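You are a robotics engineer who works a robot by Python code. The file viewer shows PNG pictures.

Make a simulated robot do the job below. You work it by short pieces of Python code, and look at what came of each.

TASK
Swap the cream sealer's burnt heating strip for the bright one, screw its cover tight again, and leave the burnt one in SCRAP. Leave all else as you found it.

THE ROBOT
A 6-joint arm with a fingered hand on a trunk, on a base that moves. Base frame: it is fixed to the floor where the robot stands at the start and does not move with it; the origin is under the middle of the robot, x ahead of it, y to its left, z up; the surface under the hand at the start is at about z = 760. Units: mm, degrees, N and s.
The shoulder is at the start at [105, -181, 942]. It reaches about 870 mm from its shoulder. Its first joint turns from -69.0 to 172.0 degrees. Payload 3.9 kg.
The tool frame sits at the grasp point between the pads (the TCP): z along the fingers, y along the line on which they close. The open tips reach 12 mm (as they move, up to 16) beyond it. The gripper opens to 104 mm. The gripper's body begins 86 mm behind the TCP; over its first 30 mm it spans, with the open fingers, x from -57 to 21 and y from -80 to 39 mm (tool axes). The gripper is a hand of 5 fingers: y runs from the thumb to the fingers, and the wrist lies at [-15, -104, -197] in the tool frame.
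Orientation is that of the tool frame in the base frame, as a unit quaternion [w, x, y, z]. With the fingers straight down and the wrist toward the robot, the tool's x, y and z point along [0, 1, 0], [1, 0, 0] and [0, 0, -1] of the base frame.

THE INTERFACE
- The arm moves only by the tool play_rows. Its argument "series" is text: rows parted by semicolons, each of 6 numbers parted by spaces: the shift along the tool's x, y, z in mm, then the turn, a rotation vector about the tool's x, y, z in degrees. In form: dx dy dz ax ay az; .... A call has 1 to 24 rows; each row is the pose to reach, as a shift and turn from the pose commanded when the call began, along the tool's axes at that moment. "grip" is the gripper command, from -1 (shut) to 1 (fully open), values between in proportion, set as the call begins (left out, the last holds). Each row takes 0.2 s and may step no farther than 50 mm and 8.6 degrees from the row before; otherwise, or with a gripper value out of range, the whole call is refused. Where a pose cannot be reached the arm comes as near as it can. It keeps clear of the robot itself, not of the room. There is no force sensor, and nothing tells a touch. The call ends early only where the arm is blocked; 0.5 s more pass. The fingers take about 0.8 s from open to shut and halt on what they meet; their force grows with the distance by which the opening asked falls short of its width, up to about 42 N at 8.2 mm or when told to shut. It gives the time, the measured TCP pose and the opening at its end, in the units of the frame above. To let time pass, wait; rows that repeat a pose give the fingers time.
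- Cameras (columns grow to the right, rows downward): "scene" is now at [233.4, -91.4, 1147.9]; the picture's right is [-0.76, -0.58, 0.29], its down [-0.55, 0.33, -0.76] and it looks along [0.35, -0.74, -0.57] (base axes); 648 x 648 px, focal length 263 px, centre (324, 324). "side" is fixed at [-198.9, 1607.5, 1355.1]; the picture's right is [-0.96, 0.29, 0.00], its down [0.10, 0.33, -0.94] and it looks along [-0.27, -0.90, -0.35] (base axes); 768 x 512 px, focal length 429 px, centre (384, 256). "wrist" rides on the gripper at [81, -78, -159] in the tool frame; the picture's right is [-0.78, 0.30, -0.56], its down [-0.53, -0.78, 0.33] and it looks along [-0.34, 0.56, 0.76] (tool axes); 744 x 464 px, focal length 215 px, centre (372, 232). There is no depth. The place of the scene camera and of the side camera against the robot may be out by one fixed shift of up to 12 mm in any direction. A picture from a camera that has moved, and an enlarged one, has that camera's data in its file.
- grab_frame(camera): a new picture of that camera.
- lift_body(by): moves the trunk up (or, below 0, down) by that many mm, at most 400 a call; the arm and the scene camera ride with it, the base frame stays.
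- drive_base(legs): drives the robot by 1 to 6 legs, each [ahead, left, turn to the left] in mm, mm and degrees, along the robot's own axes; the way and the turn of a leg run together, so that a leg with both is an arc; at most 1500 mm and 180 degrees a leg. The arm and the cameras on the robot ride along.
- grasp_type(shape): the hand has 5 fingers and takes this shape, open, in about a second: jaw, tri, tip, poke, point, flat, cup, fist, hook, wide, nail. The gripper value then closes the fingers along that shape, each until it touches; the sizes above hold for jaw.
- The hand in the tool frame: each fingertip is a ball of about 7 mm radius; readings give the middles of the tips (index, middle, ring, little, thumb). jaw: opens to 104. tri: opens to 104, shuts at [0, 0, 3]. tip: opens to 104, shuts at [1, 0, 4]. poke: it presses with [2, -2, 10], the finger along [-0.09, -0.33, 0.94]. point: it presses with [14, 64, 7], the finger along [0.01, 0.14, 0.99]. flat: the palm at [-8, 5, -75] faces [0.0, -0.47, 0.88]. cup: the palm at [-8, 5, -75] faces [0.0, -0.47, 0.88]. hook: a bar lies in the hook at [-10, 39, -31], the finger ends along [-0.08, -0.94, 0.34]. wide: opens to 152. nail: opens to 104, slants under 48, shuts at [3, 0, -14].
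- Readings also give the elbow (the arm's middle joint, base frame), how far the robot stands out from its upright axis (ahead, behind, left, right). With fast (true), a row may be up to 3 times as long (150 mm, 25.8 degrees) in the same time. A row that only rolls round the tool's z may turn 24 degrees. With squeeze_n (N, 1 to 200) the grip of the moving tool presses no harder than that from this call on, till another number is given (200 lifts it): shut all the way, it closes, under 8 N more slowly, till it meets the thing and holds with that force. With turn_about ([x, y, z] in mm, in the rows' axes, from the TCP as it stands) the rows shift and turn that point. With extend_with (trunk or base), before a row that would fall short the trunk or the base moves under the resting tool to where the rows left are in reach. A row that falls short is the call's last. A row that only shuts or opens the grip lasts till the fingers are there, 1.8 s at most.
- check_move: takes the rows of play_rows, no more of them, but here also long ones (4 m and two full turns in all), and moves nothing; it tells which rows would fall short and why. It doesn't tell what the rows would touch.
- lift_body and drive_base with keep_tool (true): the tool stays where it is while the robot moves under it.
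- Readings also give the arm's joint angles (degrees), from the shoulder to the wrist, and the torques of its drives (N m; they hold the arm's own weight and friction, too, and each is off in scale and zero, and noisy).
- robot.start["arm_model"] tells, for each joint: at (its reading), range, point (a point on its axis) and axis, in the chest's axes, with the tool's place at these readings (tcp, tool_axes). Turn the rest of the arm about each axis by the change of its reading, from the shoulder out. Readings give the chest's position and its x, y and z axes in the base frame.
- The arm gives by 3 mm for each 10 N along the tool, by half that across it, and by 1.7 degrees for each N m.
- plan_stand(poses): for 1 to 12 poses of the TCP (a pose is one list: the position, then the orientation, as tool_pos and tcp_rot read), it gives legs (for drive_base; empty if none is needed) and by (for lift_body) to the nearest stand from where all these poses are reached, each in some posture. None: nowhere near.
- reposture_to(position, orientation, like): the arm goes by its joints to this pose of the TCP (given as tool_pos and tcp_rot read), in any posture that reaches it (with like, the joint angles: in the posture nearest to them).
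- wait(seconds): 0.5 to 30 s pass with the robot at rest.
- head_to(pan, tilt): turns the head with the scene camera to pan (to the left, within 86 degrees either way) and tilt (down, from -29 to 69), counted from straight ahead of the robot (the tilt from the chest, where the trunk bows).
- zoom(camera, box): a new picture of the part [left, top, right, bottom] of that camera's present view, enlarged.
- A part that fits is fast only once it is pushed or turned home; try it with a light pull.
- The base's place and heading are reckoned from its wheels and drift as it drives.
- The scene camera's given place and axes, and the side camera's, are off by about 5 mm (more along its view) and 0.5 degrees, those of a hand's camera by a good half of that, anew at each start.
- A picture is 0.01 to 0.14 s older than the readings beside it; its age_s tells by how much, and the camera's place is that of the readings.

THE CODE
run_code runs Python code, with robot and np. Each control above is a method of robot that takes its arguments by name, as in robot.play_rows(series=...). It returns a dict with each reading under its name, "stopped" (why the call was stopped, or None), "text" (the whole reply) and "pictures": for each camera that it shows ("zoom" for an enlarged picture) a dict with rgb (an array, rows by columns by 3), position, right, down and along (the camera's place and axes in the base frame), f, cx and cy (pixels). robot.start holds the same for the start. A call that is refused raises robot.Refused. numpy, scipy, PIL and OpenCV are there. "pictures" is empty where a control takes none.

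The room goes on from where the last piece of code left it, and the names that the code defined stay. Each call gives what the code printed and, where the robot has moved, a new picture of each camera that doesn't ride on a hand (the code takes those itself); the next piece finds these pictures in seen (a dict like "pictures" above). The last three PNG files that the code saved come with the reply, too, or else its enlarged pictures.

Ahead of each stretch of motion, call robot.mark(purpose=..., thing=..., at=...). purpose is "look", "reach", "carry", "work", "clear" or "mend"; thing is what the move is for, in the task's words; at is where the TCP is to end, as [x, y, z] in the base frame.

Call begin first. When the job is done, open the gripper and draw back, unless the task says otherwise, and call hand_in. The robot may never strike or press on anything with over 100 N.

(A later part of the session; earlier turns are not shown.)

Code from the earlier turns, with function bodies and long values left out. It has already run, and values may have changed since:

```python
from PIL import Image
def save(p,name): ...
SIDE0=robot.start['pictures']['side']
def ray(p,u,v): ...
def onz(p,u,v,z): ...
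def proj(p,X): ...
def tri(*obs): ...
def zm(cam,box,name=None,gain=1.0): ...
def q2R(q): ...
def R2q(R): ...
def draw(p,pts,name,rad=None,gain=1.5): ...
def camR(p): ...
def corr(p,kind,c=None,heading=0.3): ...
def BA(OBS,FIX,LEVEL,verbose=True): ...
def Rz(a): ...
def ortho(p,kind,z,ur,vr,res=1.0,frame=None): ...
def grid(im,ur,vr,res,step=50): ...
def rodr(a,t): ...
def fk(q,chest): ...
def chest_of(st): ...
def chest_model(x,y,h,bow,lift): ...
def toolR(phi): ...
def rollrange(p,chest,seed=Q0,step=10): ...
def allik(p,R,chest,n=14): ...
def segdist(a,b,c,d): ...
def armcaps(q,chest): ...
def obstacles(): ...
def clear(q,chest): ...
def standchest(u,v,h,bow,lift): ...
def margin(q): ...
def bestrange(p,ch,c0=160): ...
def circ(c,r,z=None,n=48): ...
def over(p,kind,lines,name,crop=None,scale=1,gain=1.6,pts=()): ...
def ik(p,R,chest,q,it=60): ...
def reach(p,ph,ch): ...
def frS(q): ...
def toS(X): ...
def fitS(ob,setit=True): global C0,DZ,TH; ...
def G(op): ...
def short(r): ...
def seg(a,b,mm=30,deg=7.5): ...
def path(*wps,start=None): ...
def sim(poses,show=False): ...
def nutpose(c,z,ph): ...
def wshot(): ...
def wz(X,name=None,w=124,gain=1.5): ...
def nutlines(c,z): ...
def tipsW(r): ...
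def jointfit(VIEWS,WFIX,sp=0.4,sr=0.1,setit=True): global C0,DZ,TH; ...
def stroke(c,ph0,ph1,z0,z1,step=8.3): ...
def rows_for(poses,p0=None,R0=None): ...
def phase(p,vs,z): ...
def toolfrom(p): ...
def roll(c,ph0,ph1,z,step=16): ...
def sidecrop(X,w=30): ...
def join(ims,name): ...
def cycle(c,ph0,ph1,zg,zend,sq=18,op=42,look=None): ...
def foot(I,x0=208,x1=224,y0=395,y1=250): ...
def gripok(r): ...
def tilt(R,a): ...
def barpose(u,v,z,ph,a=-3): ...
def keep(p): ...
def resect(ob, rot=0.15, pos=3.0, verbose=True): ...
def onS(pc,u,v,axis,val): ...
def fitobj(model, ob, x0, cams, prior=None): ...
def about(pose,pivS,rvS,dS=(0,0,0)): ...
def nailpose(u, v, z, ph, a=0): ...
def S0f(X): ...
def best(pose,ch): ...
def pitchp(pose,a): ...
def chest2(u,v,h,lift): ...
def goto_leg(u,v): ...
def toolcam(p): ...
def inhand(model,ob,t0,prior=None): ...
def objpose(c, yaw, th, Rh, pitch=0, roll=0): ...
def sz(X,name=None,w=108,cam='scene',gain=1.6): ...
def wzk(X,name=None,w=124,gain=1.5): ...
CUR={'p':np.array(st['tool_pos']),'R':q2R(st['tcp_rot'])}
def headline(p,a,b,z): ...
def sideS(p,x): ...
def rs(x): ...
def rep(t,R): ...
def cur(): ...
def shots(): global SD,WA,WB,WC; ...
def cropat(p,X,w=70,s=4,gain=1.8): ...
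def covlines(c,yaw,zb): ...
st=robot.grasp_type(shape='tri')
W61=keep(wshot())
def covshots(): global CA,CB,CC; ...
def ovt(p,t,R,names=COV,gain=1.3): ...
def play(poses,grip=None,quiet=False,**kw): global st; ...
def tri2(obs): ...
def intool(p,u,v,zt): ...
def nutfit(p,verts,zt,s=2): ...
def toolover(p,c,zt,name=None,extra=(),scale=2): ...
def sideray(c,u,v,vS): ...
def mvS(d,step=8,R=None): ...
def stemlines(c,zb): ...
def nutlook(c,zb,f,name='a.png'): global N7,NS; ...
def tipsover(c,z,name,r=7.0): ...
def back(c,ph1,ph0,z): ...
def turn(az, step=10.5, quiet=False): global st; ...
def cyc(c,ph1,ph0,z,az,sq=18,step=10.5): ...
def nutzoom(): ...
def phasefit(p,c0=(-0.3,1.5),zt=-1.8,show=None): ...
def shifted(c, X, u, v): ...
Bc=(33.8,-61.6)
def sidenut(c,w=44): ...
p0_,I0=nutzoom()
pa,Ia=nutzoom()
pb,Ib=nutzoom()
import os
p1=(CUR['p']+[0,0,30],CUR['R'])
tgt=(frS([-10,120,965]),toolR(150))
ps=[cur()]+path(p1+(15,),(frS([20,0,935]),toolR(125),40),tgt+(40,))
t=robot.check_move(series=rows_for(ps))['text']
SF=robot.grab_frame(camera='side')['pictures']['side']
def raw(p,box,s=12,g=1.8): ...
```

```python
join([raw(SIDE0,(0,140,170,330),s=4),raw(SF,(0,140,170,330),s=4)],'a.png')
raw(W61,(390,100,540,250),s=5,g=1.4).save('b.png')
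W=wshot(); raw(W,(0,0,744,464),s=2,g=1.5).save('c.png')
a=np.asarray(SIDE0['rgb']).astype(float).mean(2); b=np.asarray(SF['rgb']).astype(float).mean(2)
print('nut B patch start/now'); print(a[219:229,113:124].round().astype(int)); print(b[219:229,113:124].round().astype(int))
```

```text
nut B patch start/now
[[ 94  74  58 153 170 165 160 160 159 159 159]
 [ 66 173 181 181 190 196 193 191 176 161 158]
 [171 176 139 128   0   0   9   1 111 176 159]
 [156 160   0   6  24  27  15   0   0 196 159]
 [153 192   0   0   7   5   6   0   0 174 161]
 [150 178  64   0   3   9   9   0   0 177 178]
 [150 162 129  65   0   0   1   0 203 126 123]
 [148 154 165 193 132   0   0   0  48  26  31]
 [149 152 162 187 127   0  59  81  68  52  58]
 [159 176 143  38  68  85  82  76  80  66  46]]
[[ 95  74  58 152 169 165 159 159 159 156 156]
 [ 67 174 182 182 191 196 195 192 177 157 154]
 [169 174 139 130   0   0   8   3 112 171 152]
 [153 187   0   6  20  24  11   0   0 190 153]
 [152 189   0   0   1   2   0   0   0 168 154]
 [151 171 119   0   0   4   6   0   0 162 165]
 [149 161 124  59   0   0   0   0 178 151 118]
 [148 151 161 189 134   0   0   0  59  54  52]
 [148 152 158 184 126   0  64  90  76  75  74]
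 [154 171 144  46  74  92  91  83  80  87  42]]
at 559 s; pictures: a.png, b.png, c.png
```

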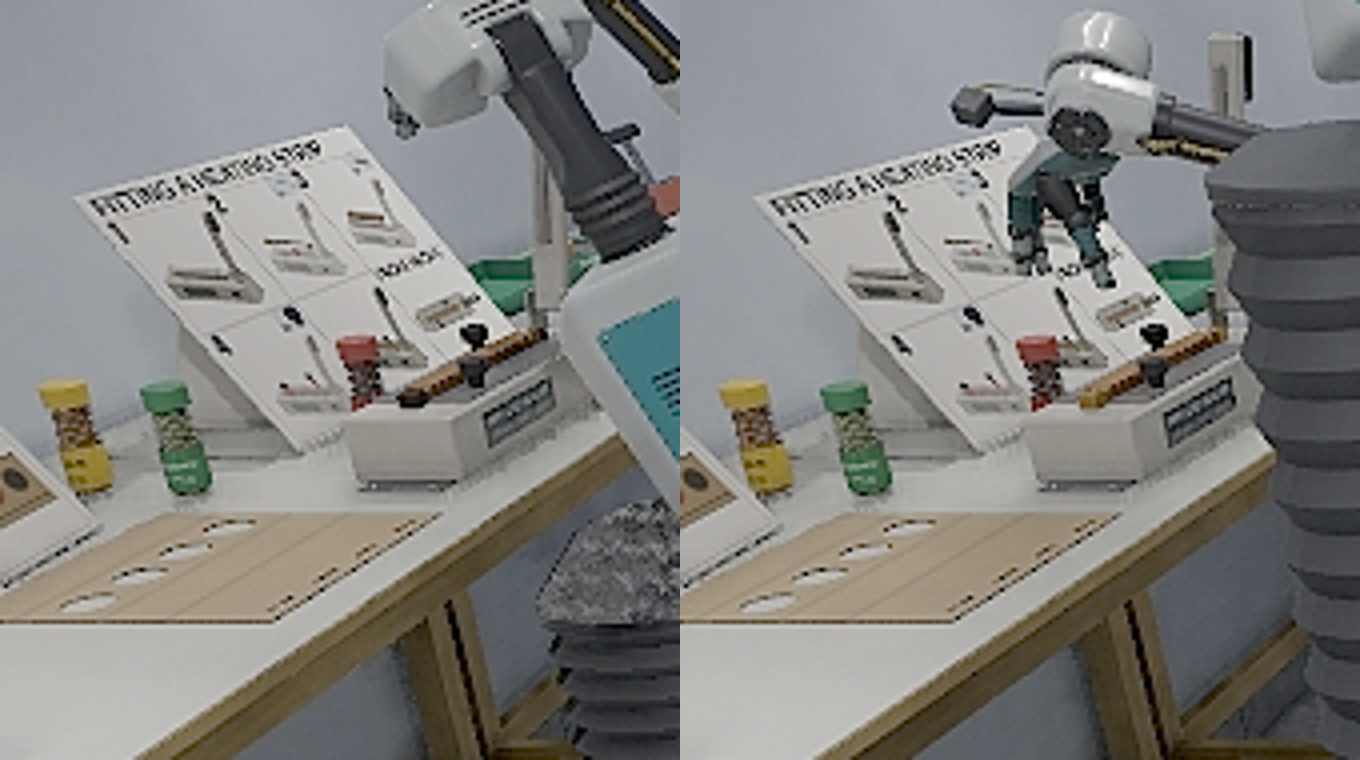

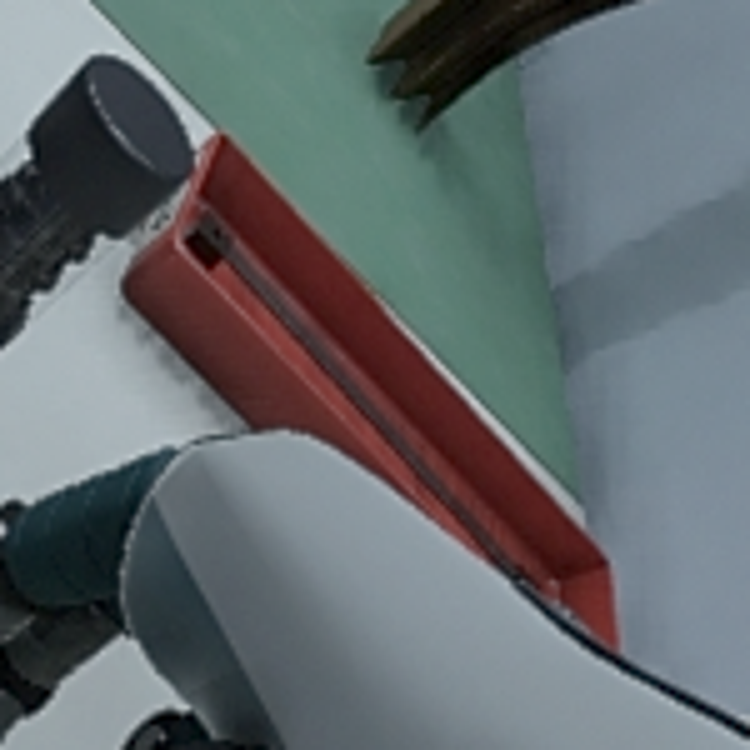

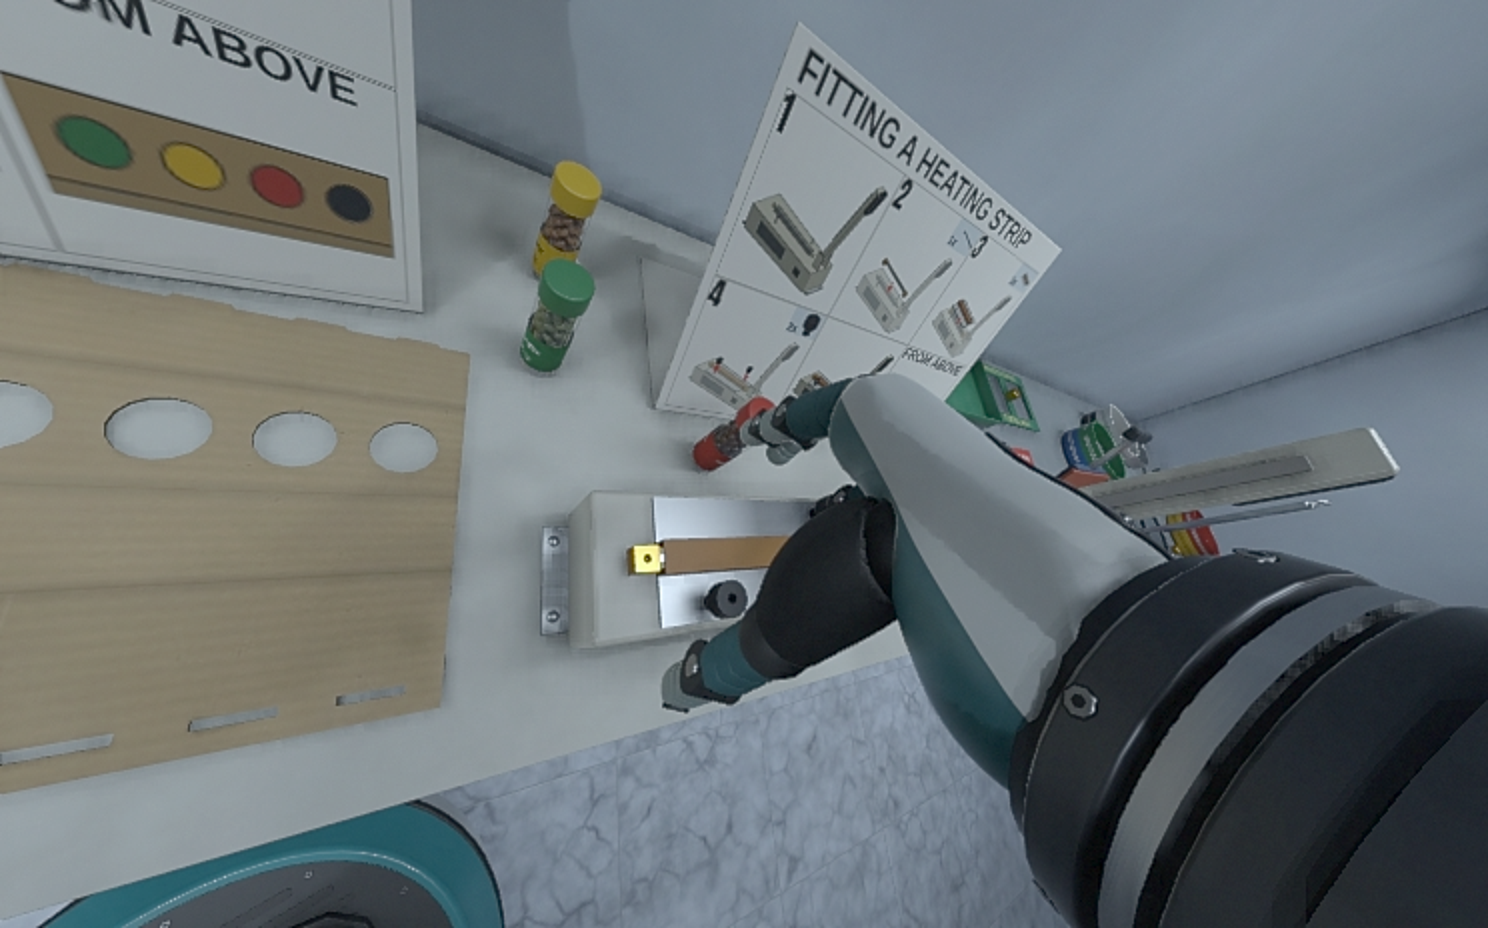

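Request:
hand_in()

```text
Handed in.
```

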